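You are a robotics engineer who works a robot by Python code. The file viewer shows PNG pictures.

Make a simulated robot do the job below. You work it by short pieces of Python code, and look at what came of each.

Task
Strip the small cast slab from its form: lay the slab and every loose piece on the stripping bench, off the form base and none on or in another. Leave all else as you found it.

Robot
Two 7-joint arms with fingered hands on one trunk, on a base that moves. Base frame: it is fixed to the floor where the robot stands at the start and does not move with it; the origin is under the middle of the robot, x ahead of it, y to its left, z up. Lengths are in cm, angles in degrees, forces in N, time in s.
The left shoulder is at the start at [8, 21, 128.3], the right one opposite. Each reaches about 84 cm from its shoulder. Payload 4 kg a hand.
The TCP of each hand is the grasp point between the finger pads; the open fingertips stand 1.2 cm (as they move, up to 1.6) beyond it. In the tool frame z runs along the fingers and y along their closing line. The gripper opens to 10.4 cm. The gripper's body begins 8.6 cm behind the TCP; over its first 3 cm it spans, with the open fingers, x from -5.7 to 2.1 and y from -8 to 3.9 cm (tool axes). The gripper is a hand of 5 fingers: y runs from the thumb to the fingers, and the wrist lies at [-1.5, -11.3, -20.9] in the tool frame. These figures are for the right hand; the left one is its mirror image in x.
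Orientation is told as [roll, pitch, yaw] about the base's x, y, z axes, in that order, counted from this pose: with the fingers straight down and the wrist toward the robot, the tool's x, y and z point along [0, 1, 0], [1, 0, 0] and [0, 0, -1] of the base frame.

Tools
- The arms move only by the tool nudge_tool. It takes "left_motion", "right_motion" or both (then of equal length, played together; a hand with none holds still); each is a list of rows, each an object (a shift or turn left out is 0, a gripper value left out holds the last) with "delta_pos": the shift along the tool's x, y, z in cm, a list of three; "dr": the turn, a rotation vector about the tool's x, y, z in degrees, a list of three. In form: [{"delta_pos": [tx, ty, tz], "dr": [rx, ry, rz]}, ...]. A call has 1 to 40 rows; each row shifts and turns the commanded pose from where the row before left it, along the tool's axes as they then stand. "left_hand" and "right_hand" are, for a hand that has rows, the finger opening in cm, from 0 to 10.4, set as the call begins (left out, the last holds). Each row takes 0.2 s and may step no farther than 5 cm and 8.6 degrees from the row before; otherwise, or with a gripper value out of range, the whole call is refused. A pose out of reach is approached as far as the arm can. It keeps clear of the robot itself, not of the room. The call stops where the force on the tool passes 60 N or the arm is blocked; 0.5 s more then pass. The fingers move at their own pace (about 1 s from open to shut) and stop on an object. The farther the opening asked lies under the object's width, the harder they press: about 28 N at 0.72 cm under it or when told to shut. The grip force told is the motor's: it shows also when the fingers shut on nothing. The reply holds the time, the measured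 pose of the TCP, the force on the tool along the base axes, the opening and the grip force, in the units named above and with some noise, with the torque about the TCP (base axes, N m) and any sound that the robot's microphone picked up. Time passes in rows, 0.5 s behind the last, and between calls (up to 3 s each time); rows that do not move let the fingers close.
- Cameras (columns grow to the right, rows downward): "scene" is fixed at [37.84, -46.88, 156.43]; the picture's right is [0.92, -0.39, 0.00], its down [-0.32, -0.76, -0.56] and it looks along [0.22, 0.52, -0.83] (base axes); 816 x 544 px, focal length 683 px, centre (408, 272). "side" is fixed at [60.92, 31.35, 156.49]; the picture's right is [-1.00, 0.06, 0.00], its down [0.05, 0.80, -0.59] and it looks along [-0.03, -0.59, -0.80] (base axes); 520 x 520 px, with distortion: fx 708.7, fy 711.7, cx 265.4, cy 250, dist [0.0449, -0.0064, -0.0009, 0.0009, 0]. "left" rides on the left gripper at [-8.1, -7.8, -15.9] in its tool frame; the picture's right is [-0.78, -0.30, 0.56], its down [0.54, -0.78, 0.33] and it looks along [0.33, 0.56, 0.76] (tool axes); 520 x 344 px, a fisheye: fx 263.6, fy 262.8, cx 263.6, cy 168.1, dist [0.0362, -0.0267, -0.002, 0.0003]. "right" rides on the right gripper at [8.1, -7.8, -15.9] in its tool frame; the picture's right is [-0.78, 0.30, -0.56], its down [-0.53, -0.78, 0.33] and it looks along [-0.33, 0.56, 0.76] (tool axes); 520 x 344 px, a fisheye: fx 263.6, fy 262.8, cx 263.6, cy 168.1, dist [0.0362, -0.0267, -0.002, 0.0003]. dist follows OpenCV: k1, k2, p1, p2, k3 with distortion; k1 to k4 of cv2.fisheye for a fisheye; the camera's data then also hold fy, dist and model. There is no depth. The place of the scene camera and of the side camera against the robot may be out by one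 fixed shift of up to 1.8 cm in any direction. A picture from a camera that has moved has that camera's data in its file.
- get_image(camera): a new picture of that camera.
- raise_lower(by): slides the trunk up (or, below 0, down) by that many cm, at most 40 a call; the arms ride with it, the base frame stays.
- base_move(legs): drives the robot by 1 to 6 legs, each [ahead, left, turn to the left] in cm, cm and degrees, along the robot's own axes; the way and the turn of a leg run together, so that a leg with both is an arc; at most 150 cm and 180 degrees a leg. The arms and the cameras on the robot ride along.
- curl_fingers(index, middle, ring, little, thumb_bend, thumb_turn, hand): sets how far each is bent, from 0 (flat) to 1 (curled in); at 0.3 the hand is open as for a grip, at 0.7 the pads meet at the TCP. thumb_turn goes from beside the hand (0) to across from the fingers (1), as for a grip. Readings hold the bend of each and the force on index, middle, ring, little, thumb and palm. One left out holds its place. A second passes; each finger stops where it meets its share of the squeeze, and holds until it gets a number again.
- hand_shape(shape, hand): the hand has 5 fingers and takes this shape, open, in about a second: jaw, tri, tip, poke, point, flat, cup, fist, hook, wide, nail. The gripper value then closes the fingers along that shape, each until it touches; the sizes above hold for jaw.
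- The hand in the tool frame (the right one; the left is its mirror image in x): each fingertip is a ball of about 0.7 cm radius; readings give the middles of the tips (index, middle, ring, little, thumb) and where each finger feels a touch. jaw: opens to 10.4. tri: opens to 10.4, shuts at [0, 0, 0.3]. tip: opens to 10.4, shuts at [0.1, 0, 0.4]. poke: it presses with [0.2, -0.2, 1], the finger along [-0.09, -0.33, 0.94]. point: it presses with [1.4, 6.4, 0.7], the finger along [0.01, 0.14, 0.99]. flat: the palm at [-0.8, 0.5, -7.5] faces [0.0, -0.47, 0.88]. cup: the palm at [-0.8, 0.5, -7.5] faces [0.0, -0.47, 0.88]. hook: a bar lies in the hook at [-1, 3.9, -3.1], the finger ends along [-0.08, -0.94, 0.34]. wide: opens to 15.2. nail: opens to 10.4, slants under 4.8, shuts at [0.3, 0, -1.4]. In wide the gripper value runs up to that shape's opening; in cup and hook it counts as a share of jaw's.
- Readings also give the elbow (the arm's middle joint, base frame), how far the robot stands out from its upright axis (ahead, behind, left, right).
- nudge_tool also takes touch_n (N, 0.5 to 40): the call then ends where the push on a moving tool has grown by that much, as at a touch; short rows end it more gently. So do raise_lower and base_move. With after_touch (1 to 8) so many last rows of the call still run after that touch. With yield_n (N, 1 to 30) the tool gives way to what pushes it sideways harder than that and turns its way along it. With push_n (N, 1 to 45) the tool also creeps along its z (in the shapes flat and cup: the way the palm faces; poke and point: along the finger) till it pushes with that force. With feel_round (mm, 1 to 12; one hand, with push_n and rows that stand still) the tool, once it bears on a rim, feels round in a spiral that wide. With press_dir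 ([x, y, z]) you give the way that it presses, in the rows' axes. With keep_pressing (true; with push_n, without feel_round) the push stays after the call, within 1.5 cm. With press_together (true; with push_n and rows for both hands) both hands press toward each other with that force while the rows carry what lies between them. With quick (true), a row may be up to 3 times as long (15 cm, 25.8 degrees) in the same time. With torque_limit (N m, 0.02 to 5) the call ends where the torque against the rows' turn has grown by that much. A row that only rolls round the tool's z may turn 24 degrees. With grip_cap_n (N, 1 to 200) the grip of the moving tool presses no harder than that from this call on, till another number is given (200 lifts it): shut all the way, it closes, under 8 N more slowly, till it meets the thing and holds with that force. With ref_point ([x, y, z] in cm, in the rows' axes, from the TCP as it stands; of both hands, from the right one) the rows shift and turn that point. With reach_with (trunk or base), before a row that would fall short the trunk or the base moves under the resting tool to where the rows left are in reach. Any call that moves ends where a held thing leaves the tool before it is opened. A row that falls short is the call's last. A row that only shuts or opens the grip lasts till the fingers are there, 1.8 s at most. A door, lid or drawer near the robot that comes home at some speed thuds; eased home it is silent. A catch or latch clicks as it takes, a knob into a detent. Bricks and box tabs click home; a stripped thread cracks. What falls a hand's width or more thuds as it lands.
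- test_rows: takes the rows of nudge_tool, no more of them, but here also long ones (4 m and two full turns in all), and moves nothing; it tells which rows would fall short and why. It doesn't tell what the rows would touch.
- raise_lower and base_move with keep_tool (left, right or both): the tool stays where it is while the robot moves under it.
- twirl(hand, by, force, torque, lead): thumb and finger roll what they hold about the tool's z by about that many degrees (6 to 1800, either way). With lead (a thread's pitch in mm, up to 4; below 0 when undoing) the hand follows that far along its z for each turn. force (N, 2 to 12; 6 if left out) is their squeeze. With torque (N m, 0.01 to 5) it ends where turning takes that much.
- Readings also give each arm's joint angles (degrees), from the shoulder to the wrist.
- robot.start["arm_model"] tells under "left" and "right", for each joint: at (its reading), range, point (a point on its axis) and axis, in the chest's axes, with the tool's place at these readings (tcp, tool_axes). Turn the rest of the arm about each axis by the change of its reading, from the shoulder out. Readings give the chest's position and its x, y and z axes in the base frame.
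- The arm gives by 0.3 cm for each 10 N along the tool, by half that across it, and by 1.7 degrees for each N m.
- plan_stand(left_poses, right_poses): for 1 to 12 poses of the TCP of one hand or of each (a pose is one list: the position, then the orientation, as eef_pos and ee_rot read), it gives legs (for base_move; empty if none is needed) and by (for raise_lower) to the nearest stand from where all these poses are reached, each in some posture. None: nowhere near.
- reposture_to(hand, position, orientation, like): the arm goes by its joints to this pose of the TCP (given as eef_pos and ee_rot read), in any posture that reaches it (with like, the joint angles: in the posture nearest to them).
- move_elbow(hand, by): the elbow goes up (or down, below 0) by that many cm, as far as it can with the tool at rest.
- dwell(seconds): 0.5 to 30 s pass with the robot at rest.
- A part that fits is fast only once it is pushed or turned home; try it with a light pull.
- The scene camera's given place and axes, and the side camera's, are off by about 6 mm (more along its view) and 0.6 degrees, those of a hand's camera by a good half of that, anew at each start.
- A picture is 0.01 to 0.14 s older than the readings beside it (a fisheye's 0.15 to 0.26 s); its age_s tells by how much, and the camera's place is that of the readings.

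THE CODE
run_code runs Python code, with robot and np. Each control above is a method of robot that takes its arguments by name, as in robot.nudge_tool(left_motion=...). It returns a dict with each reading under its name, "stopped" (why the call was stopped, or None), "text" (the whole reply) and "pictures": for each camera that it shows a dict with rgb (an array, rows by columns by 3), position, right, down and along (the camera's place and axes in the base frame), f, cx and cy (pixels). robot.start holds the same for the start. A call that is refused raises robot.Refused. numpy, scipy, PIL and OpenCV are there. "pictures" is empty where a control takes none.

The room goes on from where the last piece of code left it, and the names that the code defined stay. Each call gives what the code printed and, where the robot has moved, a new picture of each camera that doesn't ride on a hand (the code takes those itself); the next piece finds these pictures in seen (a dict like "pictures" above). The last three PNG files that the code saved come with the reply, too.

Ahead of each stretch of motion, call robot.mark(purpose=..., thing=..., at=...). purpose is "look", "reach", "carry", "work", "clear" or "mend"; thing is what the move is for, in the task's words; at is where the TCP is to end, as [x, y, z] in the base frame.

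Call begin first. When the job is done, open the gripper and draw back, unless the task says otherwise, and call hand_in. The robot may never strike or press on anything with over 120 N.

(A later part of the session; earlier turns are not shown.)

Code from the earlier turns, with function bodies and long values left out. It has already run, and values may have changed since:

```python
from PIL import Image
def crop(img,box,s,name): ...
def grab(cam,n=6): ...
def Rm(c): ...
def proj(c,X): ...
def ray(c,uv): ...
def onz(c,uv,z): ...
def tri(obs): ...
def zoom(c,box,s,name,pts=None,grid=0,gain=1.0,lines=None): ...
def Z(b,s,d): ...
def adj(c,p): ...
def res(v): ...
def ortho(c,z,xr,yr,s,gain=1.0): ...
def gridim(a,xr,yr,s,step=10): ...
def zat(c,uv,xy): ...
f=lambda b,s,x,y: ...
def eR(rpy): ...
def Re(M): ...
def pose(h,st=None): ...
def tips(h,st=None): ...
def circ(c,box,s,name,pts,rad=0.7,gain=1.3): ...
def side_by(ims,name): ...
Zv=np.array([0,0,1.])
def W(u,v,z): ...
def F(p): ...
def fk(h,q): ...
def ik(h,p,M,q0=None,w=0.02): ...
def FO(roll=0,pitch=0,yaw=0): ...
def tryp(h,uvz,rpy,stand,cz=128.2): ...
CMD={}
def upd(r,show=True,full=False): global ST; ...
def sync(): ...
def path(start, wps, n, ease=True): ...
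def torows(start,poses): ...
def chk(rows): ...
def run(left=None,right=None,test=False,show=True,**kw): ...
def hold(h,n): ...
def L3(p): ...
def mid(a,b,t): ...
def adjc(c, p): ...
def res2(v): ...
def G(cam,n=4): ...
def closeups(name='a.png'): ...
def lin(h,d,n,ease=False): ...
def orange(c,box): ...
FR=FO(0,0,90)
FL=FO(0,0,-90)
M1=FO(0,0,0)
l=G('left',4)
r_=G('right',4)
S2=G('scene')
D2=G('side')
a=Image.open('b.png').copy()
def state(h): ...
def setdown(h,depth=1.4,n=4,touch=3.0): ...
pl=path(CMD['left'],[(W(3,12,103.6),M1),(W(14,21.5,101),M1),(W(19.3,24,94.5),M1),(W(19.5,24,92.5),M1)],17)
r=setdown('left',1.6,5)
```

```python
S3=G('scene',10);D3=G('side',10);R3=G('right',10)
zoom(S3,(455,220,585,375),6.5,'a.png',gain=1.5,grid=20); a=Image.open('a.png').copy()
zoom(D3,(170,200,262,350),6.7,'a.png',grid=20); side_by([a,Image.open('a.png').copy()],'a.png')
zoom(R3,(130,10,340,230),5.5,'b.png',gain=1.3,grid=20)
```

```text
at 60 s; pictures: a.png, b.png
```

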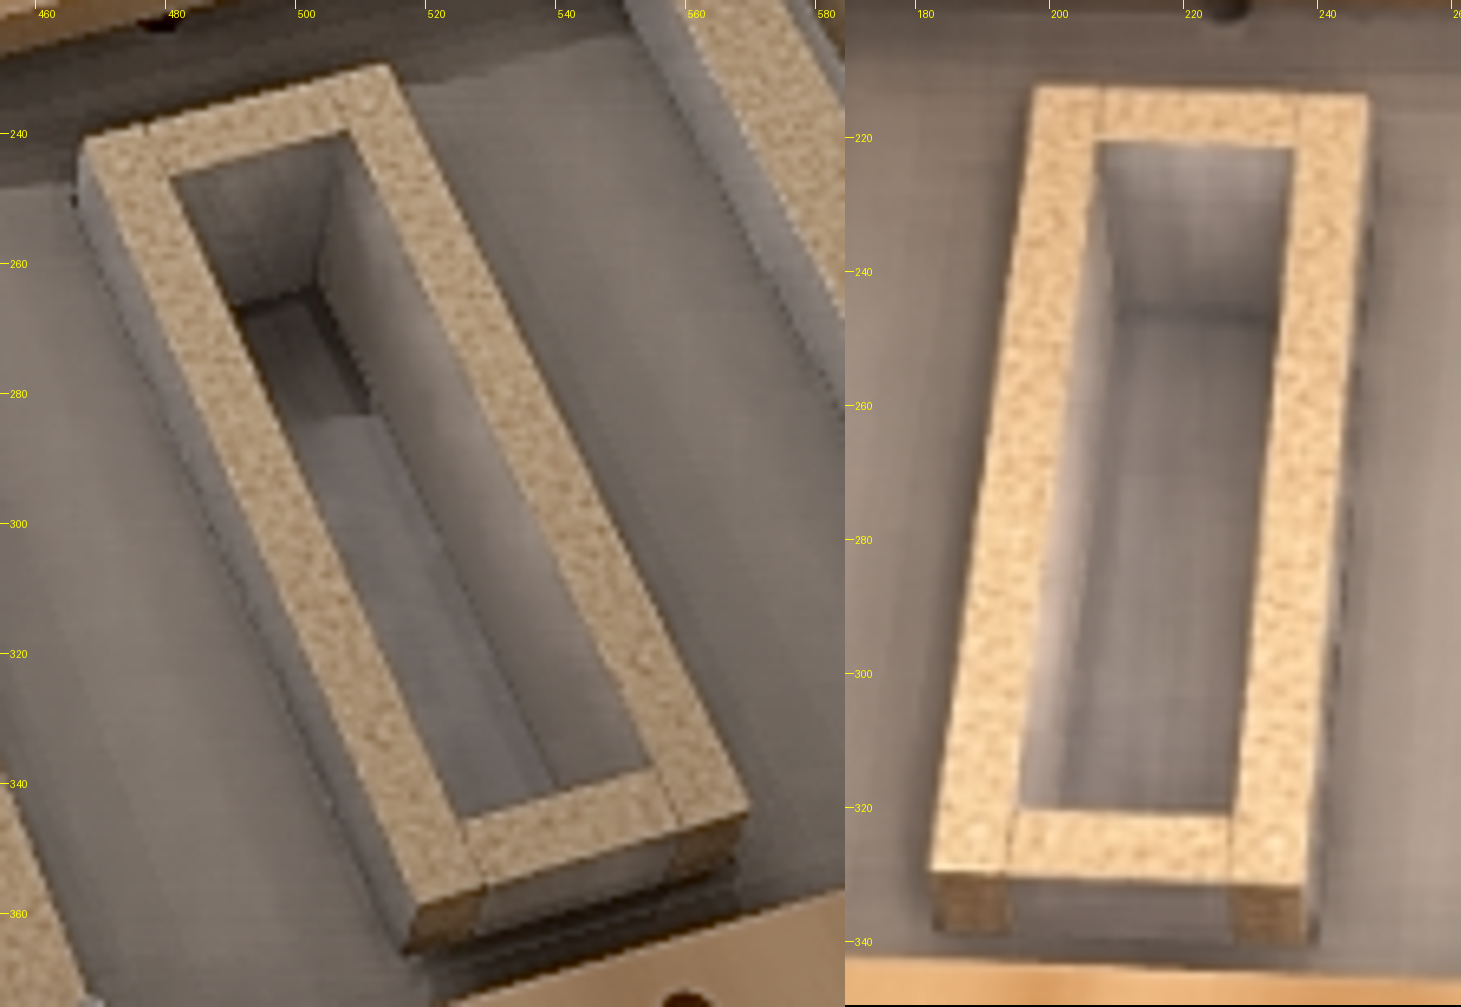

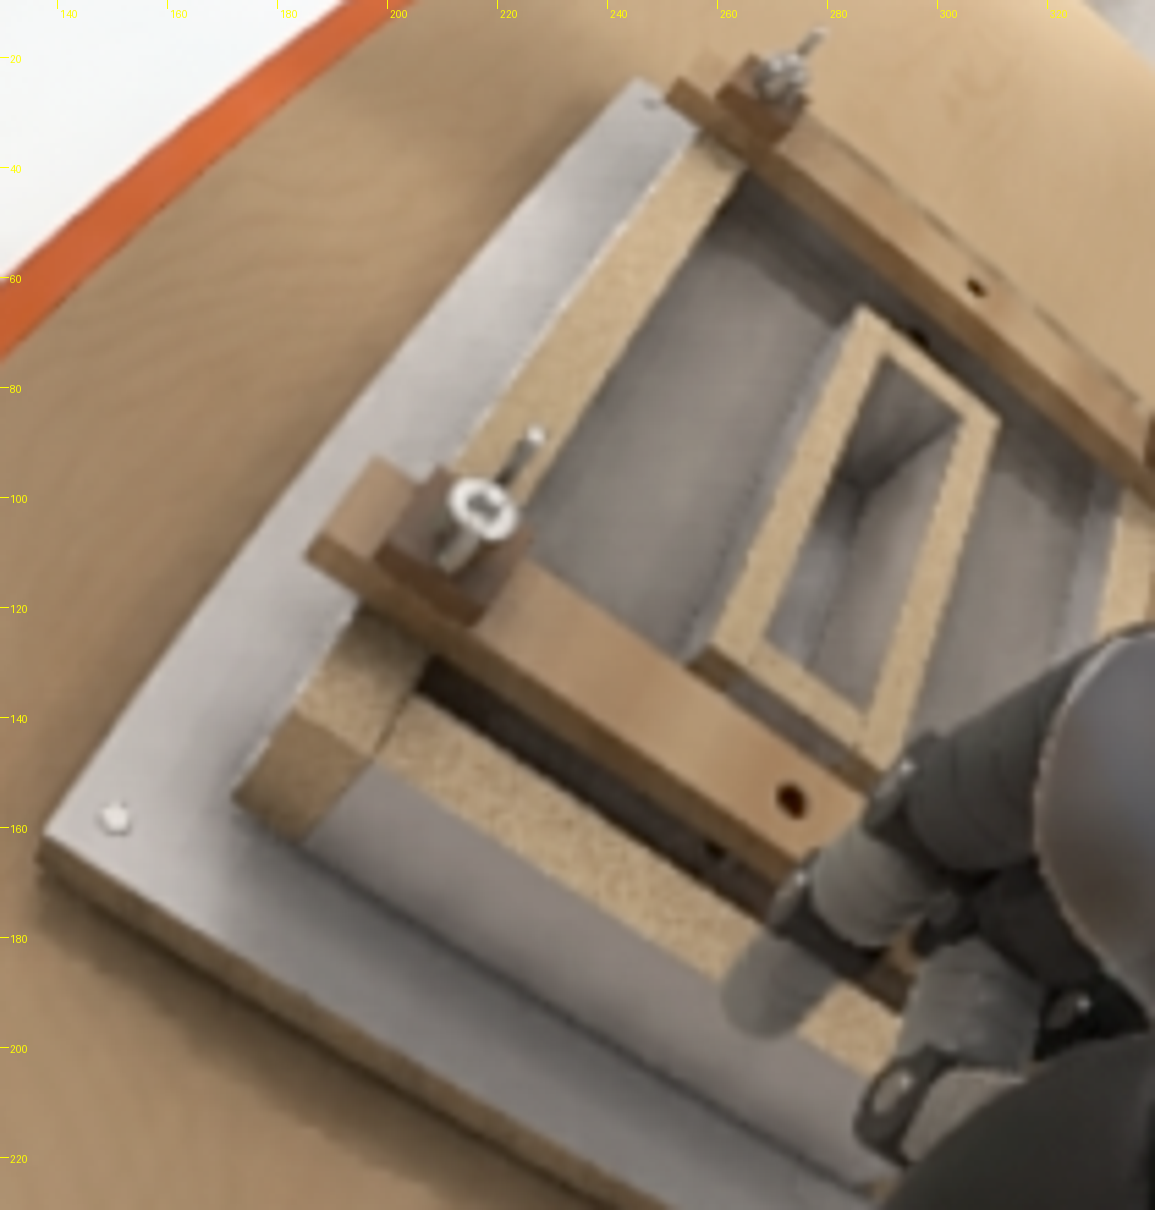

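```python
robot.mark(purpose='clear',thing='spreader block',at=L3(W(19.3,24,96)))
r=run(left=hold('left',1),left_hand=5.0,show=False)
robot.mark(purpose='reach',thing='cross bars of the form',at=L3(W(0,-11.6,93)))
r=upd(robot.hand_shape(shape='tri',hand='right'),show=False); sync()
p0,M0=CMD['left']
pl=path(CMD['left'],[(p0+Zv*4.5,mid(M0,FL,.02)),(W(12,21,100.5),mid(M0,FL,.4)),(W(2,13,99),mid(M0,FL,.9)),(W(0,11.6,95.3),FL)],20)
pr=path(CMD['right'],[(W(-0.5,-13.5,98.5),FR),(W(0,-11.6,95.3),FR)],20)
run(pl,pr,test=True)
r=run(pl,pr,left_hand=5.0,right_hand=4.0,grip_cap_n=22)
print(r['left_fingertips'],r['right_fingertips'])
BOX=lambda u0,u1,v0,v1,z:[(W(u0,v0,z),W(u1,v0,z)),(W(u1,v0,z),W(u1,v1,z)),(W(u1,v1,z),W(u0,v1,z)),(W(u0,v1,z),W(u0,v0,z))]
lines=BOX(-12.05,12.05,10.3,12.9,93.05)+BOX(-12.05,12.05,-10.3,-12.9,93.05)+BOX(-8.7,8.7,14.15,15.95,91.9)+BOX(-8.7,8.7,-14.15,-15.95,91.9)
def both(lines=None,name='a.png',gain=1.25,bl=(150,70,400,320),br=(125,70,375,320),s=3):
    global l,r_
    l=G('left',3);r_=G('right',3)
    zoom(l,bl,s,name,gain=gain,lines=lines,pts=tips('left')[[0,1,4]]); a=Image.open(name).copy()
    zoom(r_,br,s,name,gain=gain,lines=lines,pts=tips('right')[[0,1,4]]); side_by([a,Image.open(name).copy()],name)
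both(lines)
```

```text
{'left_motion': (np.float64(1.95), np.float64(6.32)), 'right_motion': (np.float64(0.92), np.float64(0.01))}
every row is in reach
left fingertips at the last pose, as now bent (base frame): [[63.7, -6.6, 94.9], [65.5, -6.8, 95.0], [67.5, -3.0, 100.9], [68.7, -3.1, 101.6], [65.3, -0.2, 95.0]]
right fingertips at the last pose, as now bent (base frame): [[62.4, -21.2, 94.9], [64.0, -21.7, 94.8], [65.0, -27.7, 100.8], [66.2, -27.9, 101.5], [62.0, -32.6, 95.1]]
t 66.8 stopped: None
  left uvz [ 0.11 11.64 95.22] rpy [ -0.    0.1 -90.3] F [-0.3, 0.4, 0.3] M [-0.03, 0.03, -0.04] w 4.99 grip 0.1 ff [0.1, 0.1, 0.0, 0.0, 0.0, 0.0] q [  3  42 -14  69  46 -99 -70] elb [-26.  29. 105.]
  right uvz [  0.14 -11.79  95.4 ] rpy [ 0.   0.1 90.1] F [-0.4, -0.4, 0.0] M [-0.03, -0.01, 0.02] w 3.87 grip 0.0 ff [0.0, 0.0, 0.0, 0.0, 0.0, 0.0] q [ 38  53 -54  67  77 -92 -74] elb [-27. -30. 109.]
  >> left joints allow a turn about the tool's z of: [110.0, -240.0] | right joints allow a turn about the tool's z of: [160.0, -100.0]
[[-0.91, 3.16, 0.36], [0.86, 3.21, 0.47], [2.56, -0.66, -5.55], [3.7, -0.75, -6.24], [0.06, -3.24, 0.25]] [[0.87, 2.71, 0.47], [-0.93, 2.75, 0.41], [-2.53, -0.7, -5.48], [-3.75, -0.85, -6.22], [0.03, -2.82, 0.29]]
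at 67 s; pictures: scene, side, a.png
```

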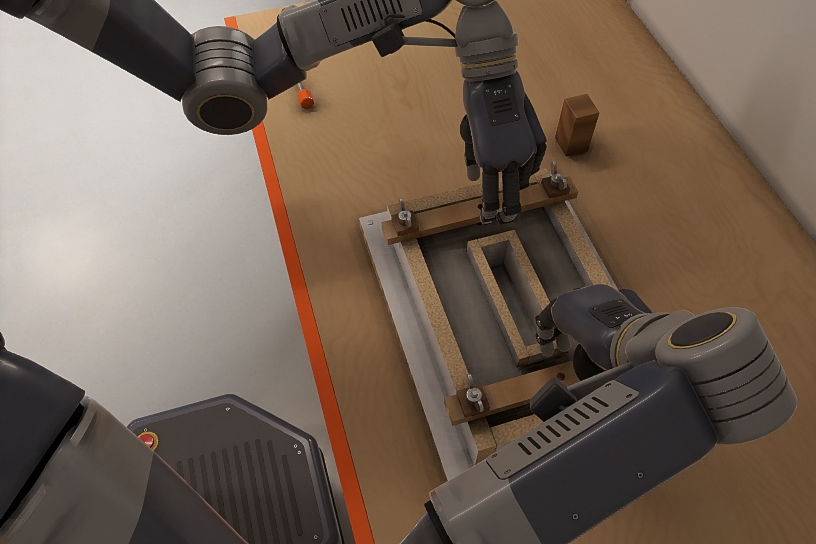

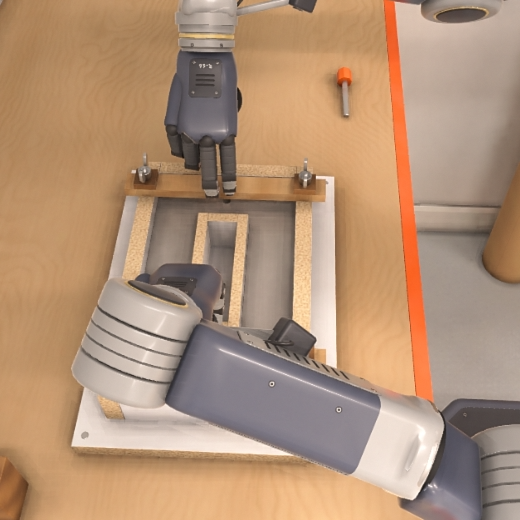

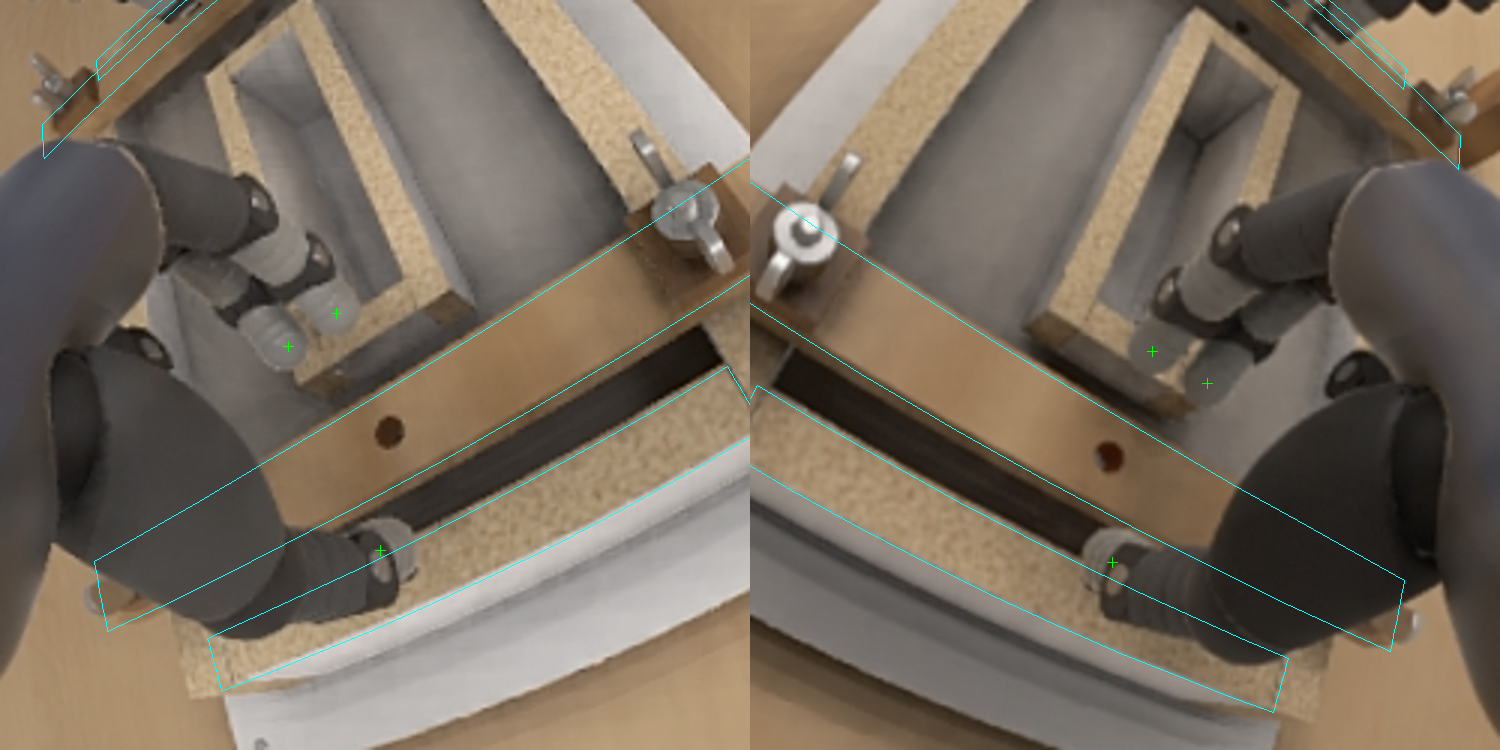

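```python
sync()
r=run(path(CMD['left'],[(W(0,11.6,92.95),FL)],5),path(CMD['right'],[(W(0,-11.6,92.95),FR)],5),left_hand=3.5,right_hand=3.5,touch_n=4)
r=run(hold('left',1),hold('right',1),left_hand=0,right_hand=0,grip_cap_n=20)
print(r['left_fingertips'],r['right_fingertips'])
both(None)
```

```text
t 68.6 stopped: stopped in row 5 (right hand): the force on the tool changed by as much as was asked; the commanded pose now lies on the row's line, as far along as the tool got
  left uvz [-0.07 11.59 93.18] rpy [  0.2   0.2 -89.6] F [0.4, -0.9, 0.9] M [0.03, 0.01, -0.02] w 3.47 grip 0.1 ff [0.0, 0.1, 0.0, 0.0, 0.7, 0.0] q [  3  40 -14  68  45 -96 -71] elb [-27.  28. 104.]
  right uvz [ -0.09 -11.53  93.09] rpy [-0.1  0.2 90.1] F [-0.7, 0.0, 0.4] M [-0.04, -0.01, -0.02] w 3.48 grip 0.2 ff [0.1, 0.0, 0.0, 0.0, 0.1, 0.1] q [ 37  50 -54  66  75 -90 -76] elb [-28. -30. 108.]
  >> left joints allow a turn about the tool's z of: [100.0, -240.0] | right joints allow a turn about the tool's z of: [160.0, -100.0] | stopped in row 5 (right hand): the force on the tool changed by as much as was asked; the commanded pose now lies on the row's line, as far along as the tool got
t 70.1 stopped: None
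  left uvz [-0.1  11.62 93.13] rpy [  0.    0.  -89.7] F [0.5, -2.3, 0.1] M [-0.04, 0.01, 0.01] w 2.11 grip 20.0 ff [10.9, 9.0, 0.0, 0.0, 17.3, 0.0] q [  3  40 -14  68  46 -96 -71] elb [-27.  28. 104.]
  right uvz [ -0.06 -11.09  93.47] rpy [-0.3 -0.1 90. ] F [3.3, 5.9, 4.1] M [0.1, -0.02, -0.08] w 0.17 grip 0.1 ff [0.0, 0.0, 0.0, 0.0, 0.1, 0.0] q [ 37  50 -54  66  75 -90 -76] elb [-28. -30. 108.]
  >> left joints allow a turn about the tool's z of: [100.0, -240.0] | right joints allow a turn about the tool's z of: [160.0, -100.0]
[[-0.92, 1.87, 0.44], [0.9, 1.95, 0.35], [2.42, -0.72, -5.94], [3.69, -0.66, -6.56], [0.11, -1.6, 0.3]] [[1.15, 1.5, 0.67], [-0.84, 1.45, 0.76], [-2.53, -0.7, -5.48], [-3.75, -0.85, -6.22], [0.03, -2.38, 0.6]]
at 70 s; pictures: scene, side, a.png
```

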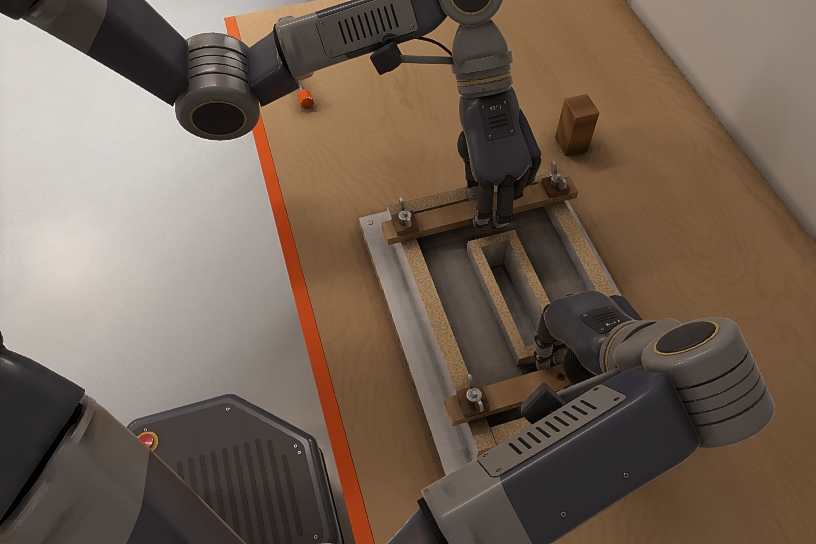

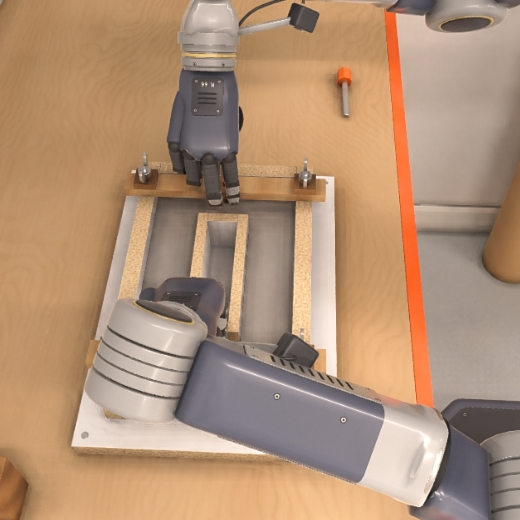

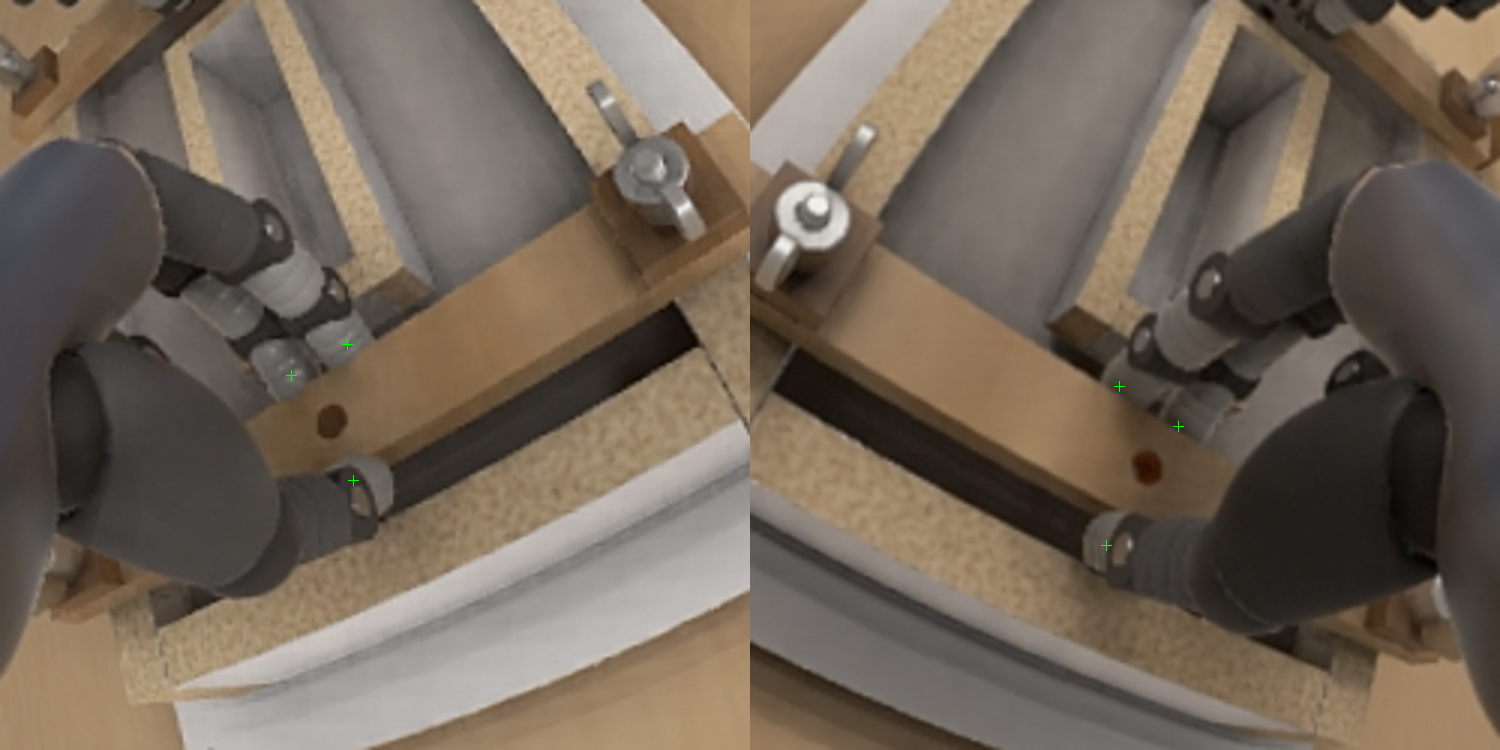

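```python
r=upd(robot.dwell(seconds=0.5),full=True)
both(None,bl=(200,130,330,260),br=(190,150,320,280),s=5.5)
```

```text
t: 70.6
left_eef_pos: [64.78, -3.57, 93.13]
left_ee_rot: [0.0, 0.0, -95.4]
left_wrist_force: [-0.6, -3.0, 0.6]
left_mean force: [0.46, -2.6, 0.42]
left_moment: [-0.06, -0.05, 0.01]
left_width: 2.06
left_finger_force: 20.1
left_shape: tri
left_bend: [0.6, 0.61, 1.0, 1.0, 0.63, 1.0]
left_finger forces: [11.0, 9.1, 0.0, 0.0, 17.5, 0.0]
left_fingertips: [[-0.92, 1.87, 0.44], [0.9, 1.95, 0.35], [2.46, -0.84, -6.26], [3.79, -0.64, -6.81], [0.11, -1.6, 0.3]]
left_touch: [[-0.86, 1.49, 0.43], [0.95, 1.46, 0.4], -, -, [-0.04, -1.19, 0.29]]
left_joint angles: [2.7, 39.5, -13.9, 67.9, 45.5, -96.2, -71.4]
left_elbow: [39.87, 15.64, 103.71]
right_eef_pos: [62.53, -26.2, 93.47]
right_ee_rot: [-0.4, -0.2, 84.3]
right_wrist_force: [0.8, 6.4, 5.8]
right_mean force: [1.24, 5.66, 6.02]
right_moment: [0.05, -0.02, -0.09]
right_width: 0.0
right_finger_force: 19.6
right_shape: tri
right_bend: [0.58, 0.61, 0.95, 0.96, 0.69, 1.0]
right_finger forces: [0.1, 0.0, 0.1, 0.0, 0.0, 0.1]
right_fingertips: [[1.15, 1.5, 0.67], [-0.87, 1.49, 0.76], [-2.53, -0.7, -5.48], [-3.75, -0.85, -6.22], [0.01, -2.4, 0.62]]
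right_joint angles: [37.3, 50.5, -54.1, 66.2, 75.4, -90.2, -76.1]
right_elbow: [33.21, -41.79, 108.4]
trunk travel left (down, up): [-65.7, 18.3]
robot x, y, heading: [12.64, -3.62, -5.8]
stands out: [58.5, 27.0, 27.8, 42.9]
chest position: [12.64, -3.49, 128.17]
chest axes: [[0.9947, -0.1028, -0.0026], [0.1028, 0.9947, -0.0003], [0.0026, 0.0, 1.0]]
at 71 s; pictures: scene, side, a.png
```

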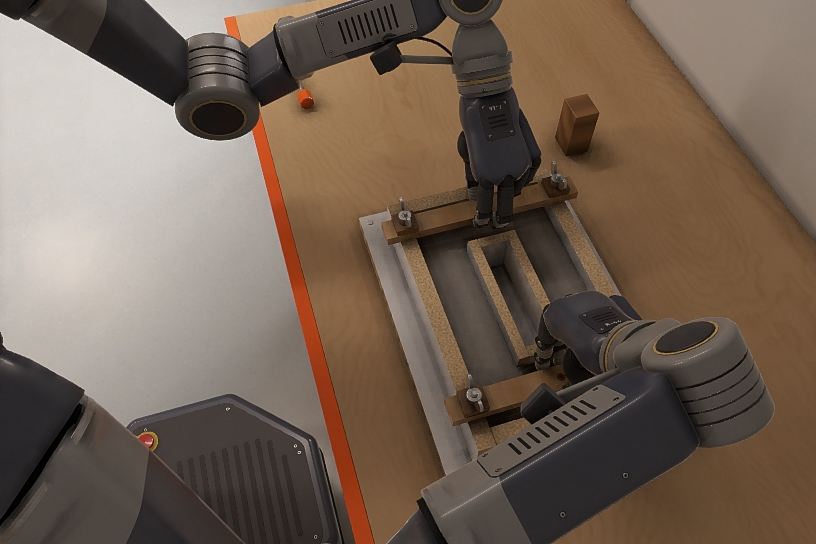

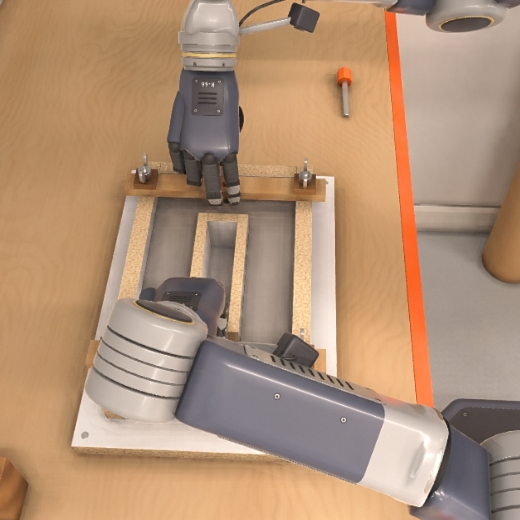

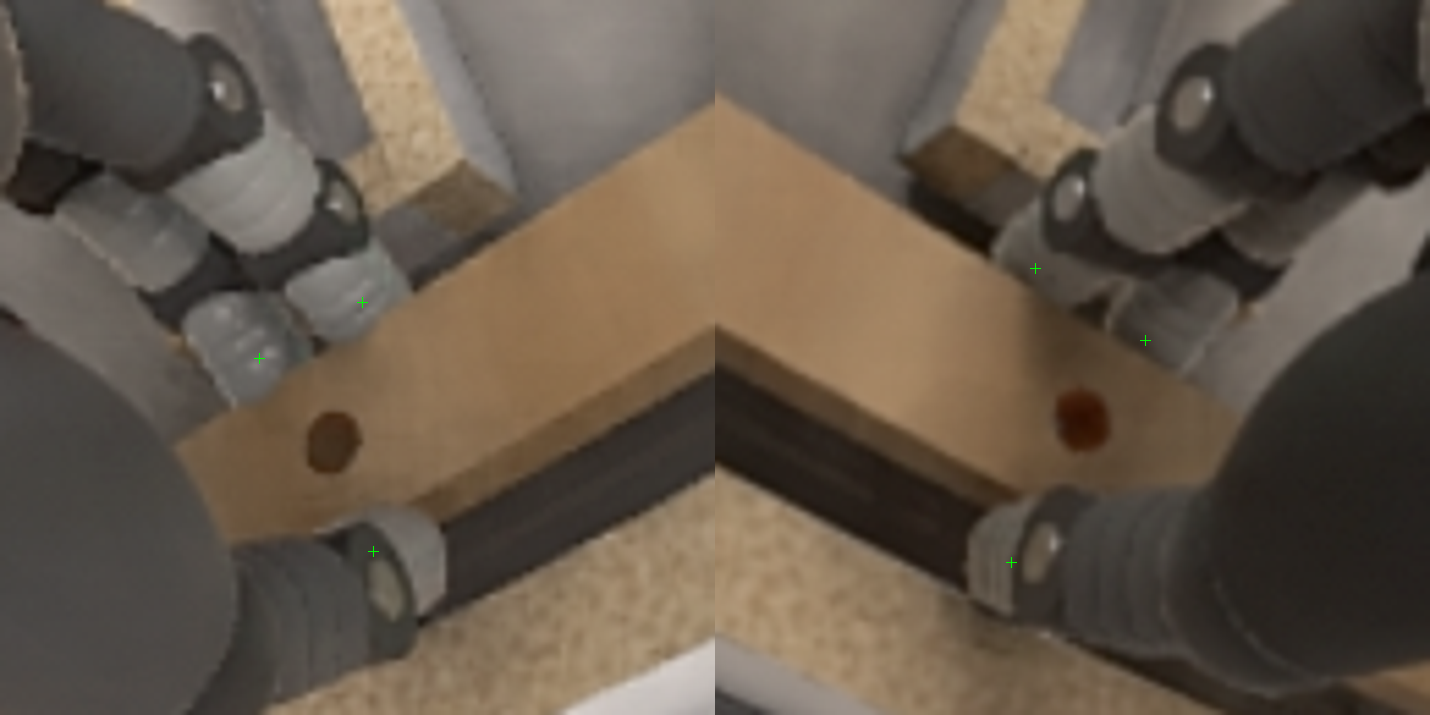

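```python
robot.mark(purpose='mend',thing='grip on the right cross bar',at=L3(W(0,-11.6,93.15)))
r=run(right=lin('right',[0,0,0.15],2)+[(CMD['right'][0]+Zv*.15,CMD['right'][1])]*3,right_hand=3.2)
print(r['right_fingertips'],r['right_bend'],r.get('right_touch'))
```

```text
t 73.8 stopped: None
  left uvz [-0.11 11.59 93.14] rpy [  0.2   0.1 -89.7] F [-1.3, 0.0, -0.1] M [-0.03, 0.01, -0.02] w 2.02 grip 20.1 ff [11.1, 8.0, 0.0, 0.1, 18.6, 0.0] q [  3  40 -14  68  46 -96 -71] elb [-27.  28. 104.]
  right uvz [ -0.08 -11.48  93.21] rpy [ 0.1  0.  90.1] F [0.8, -0.2, -0.7] M [0.0, -0.01, 0.02] w 3.3 grip 0.0 ff [0.1, 0.1, 0.0, 0.0, 0.0, 0.0] q [ 37  50 -54  66  75 -91 -76] elb [-28. -30. 108.]
  >> right joints allow a turn about the tool's z of: [160.0, -100.0]
[[0.87, 2.31, 0.43], [-0.91, 2.37, 0.43], [-2.5, -0.75, -5.63], [-3.75, -0.85, -6.22], [-0.02, -2.42, 0.24]] [0.58, 0.58, 0.95, 0.96, 0.57, 1.0] None
at 74 s; pictures: scene, side
```

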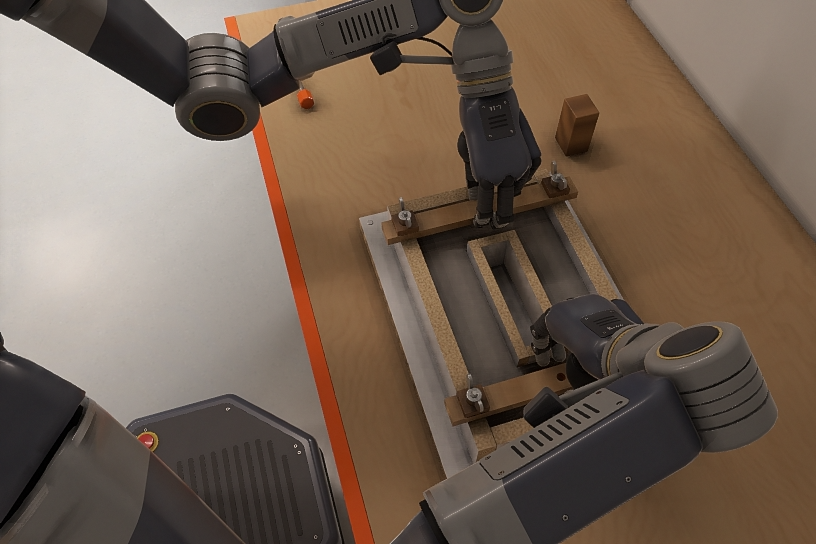

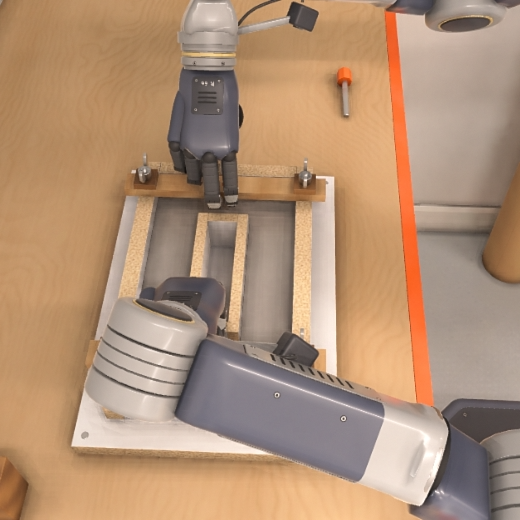

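```python
r=run(right=hold('right',1),right_hand=0,grip_cap_n=20)
print(r['right_fingertips'],r['right_bend'],r.get('right_touch'))
```

```text
t 74.9 stopped: None
  left uvz [-0.11 11.6  93.15] rpy [  0.2   0.  -89.7] F [-1.0, -0.9, -0.8] M [-0.01, 0.03, 0.0] w 2.02 grip 20.2 ff [11.3, 8.4, 0.0, 0.0, 18.1, 0.0] q [  3  40 -14  68  46 -96 -71] elb [-27.  28. 104.]
  right uvz [ -0.01 -11.26  93.33] rpy [ 0.   0.  90.2] F [-0.3, 2.7, 3.3] M [0.02, 0.01, 0.0] w 1.68 grip 0.0 ff [0.1, 0.0, 0.0, 0.0, 0.0, 0.0] q [ 37  51 -54  66  76 -91 -76] elb [-27. -29. 108.]
  >> right joints allow a turn about the tool's z of: [160.0, -100.0]
[[0.98, 1.63, 0.5], [-0.81, 1.76, 0.46], [-2.53, -0.65, -5.52], [-3.75, -0.85, -6.22], [-0.08, -2.3, 0.38]] [0.61, 0.61, 0.95, 0.96, 0.61, 1.0] None
at 75 s; pictures: scene, side
```

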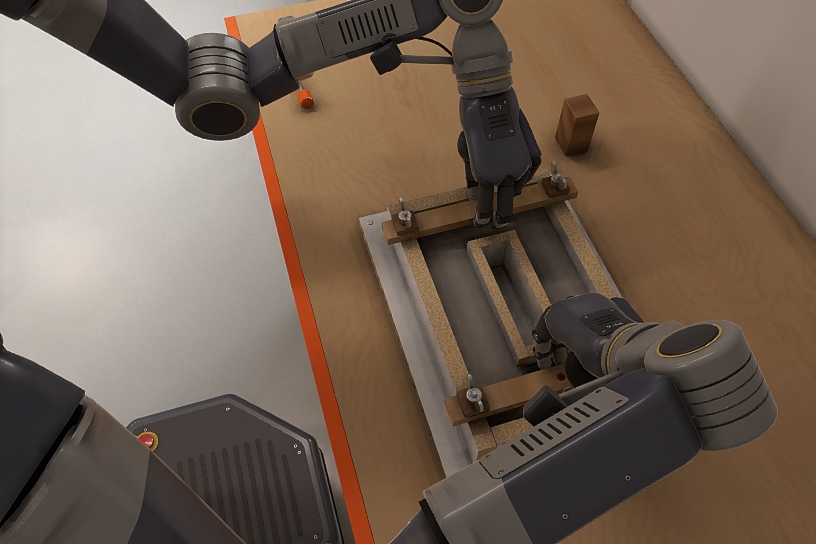

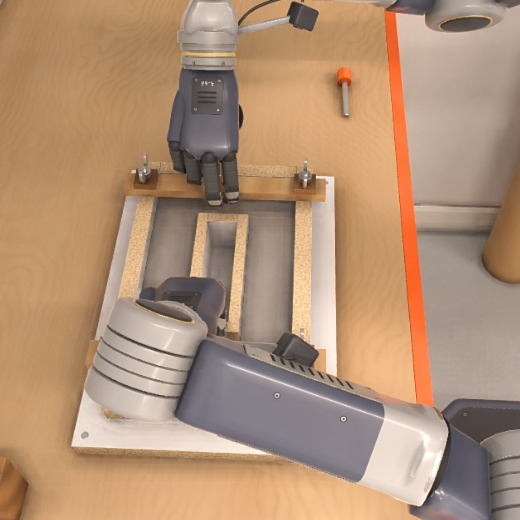

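```python
robot.mark(purpose='work',thing='cross bars: lift them off the walls',at=L3(W(0,-11.6,97)))
r=run(hold('left',3)+lin('left',[0,0,0.9],4),hold('right',3)+lin('right',[0,0,0.9],4),touch_n=12)
print(r['left_fingertips'],r['right_fingertips'],r['right_bend'],r.get('right_touch'))
both(None)
S4=G('scene');D4=G('side')
zoom(S4,(370,150,600,260),6,'b.png',gain=1.3); zoom(D4,(110,140,350,260),6,'c.png')
```

```text
t 76.9 stopped: stopped in row 7 (left hand): the force on the tool changed by as much as was asked; the commanded pose now lies on the row's line, as far along as the tool got
  left uvz [-0.12 11.64 93.19] rpy [  0.1   0.1 -89.5] F [0.8, -3.3, -2.6] M [0.0, 0.04, 0.07] w 1.92 grip 20.1 ff [11.6, 8.6, 0.0, 0.1, 17.9, 0.0] q [  3  39 -14  68  45 -96 -71] elb [-27.  29. 104.]
  right uvz [ -0.07 -11.14  93.66] rpy [ 0.1 -0.1 90.2] F [0.8, 4.3, -1.5] M [0.08, -0.04, 0.0] w 0.0 grip 20.2 ff [0.0, 0.1, 0.1, 0.1, 0.0, 0.0] q [ 37  50 -54  66  75 -91 -76] elb [-28. -29. 108.]
  >> left joints allow a turn about the tool's z of: [100.0, -240.0] | right joints allow a turn about the tool's z of: [160.0, -100.0] | stopped in row 7 (left hand): the force on the tool changed by as much as was asked; the commanded pose now lies on the row's line, as far along as the tool got
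[[-0.9, 1.93, 0.43], [0.81, 1.99, 0.31], [2.56, -0.37, -6.61], [3.81, -0.55, -7.01], [0.11, -1.6, 0.3]] [[0.47, 1.38, 0.7], [-0.83, 1.43, 0.78], [-2.54, -0.7, -6.22], [-3.74, -0.63, -6.77], [-0.19, -2.34, 0.53]] [0.6, 0.61, 0.99, 1.0, 0.7, 1.0] None
at 77 s; pictures: scene, side, a.png, b.png, c.png
```

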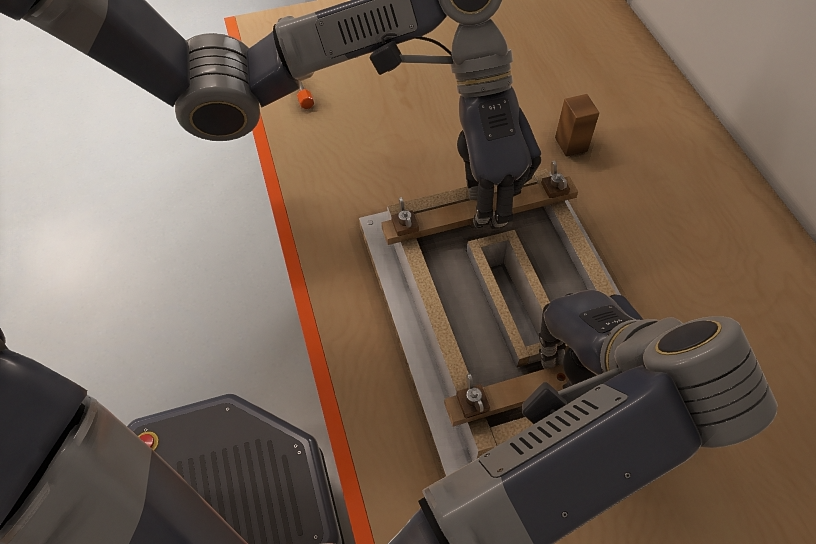

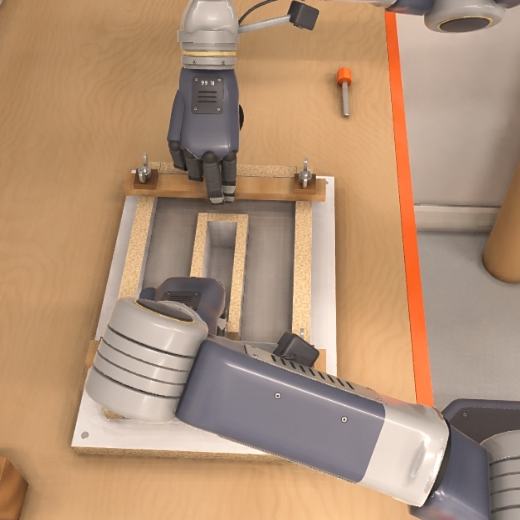

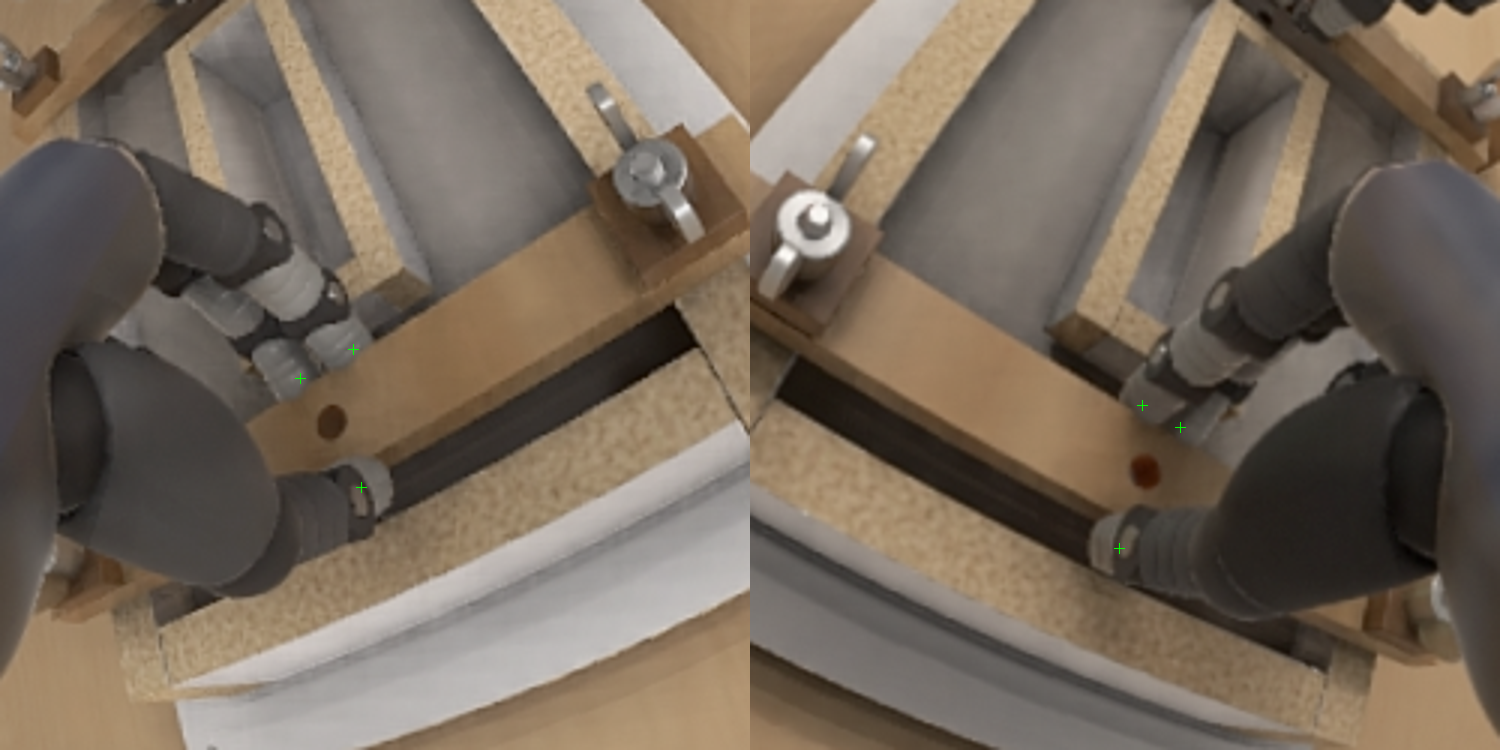

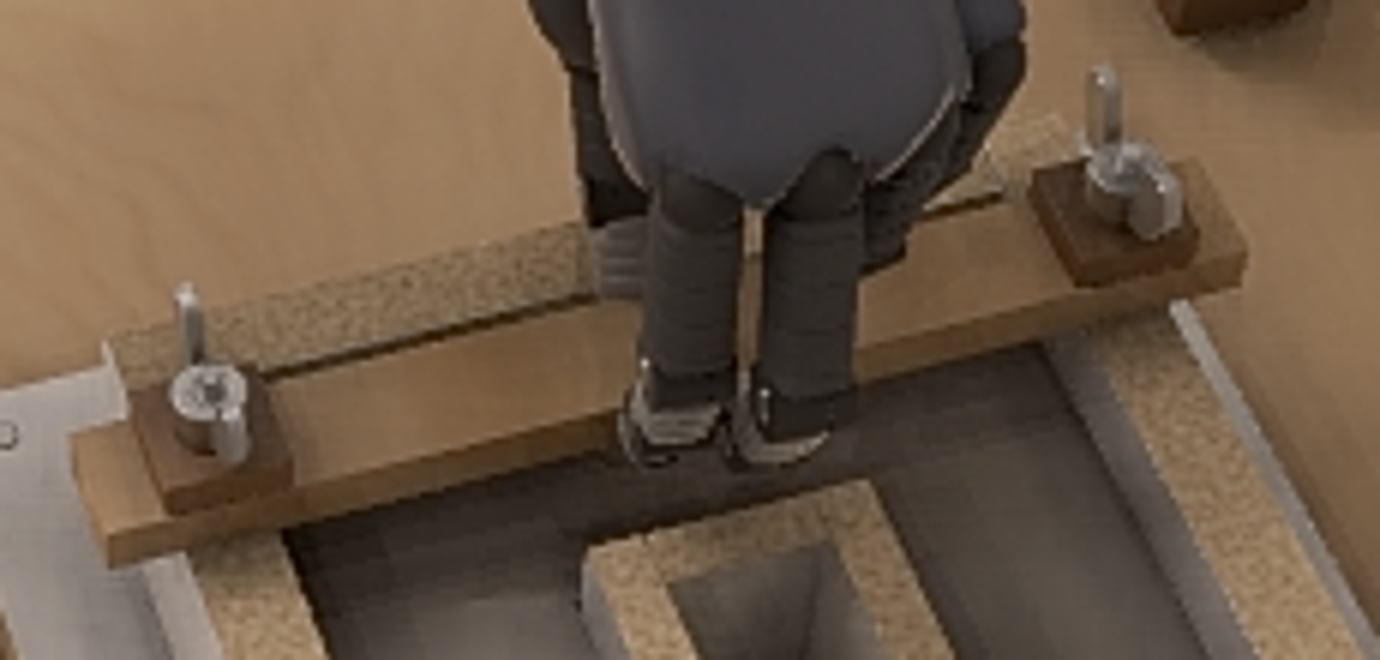

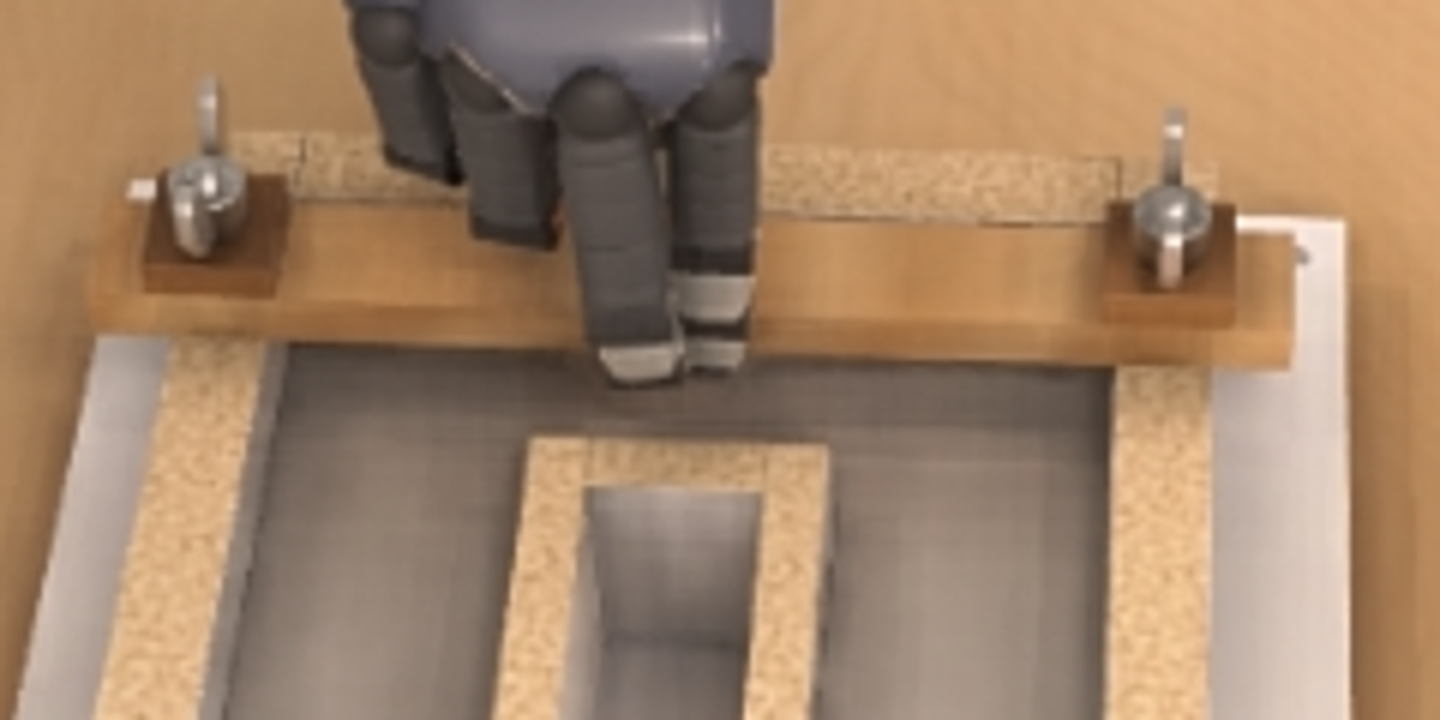

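```python
S4=G('scene',10);D4=G('side',10)
def diff(a,b,box,s,name):
    A=a['rgb'].astype(float);B=b['rgb'].astype(float); A=A/A.mean();B=B/B.mean()
    d=np.clip(128+(B-A).mean(2)*350,0,255).astype(np.uint8); zoom(np.dstack([d]*3),box,s,name)
diff(S3,S4,(350,150,700,510),3,'a.png')
l=G('left',10);r_=G('right',10)
zoom(l,(325,80,425,180),7,'b.png',gain=1.3); a=Image.open('b.png').copy()
zoom(r_,(95,100,195,200),7,'b.png',gain=1.3); side_by([a,Image.open('b.png').copy()],'b.png')
zoom(l,(380,0,520,120),5.5,'c.png',gain=1.3); a=Image.open('c.png').copy()
zoom(l,(110,50,210,150),6.5,'c.png',gain=1.3); side_by([a,Image.open('c.png').copy()],'c.png')
```

```text
at 77 s; pictures: a.png, b.png, c.png
```

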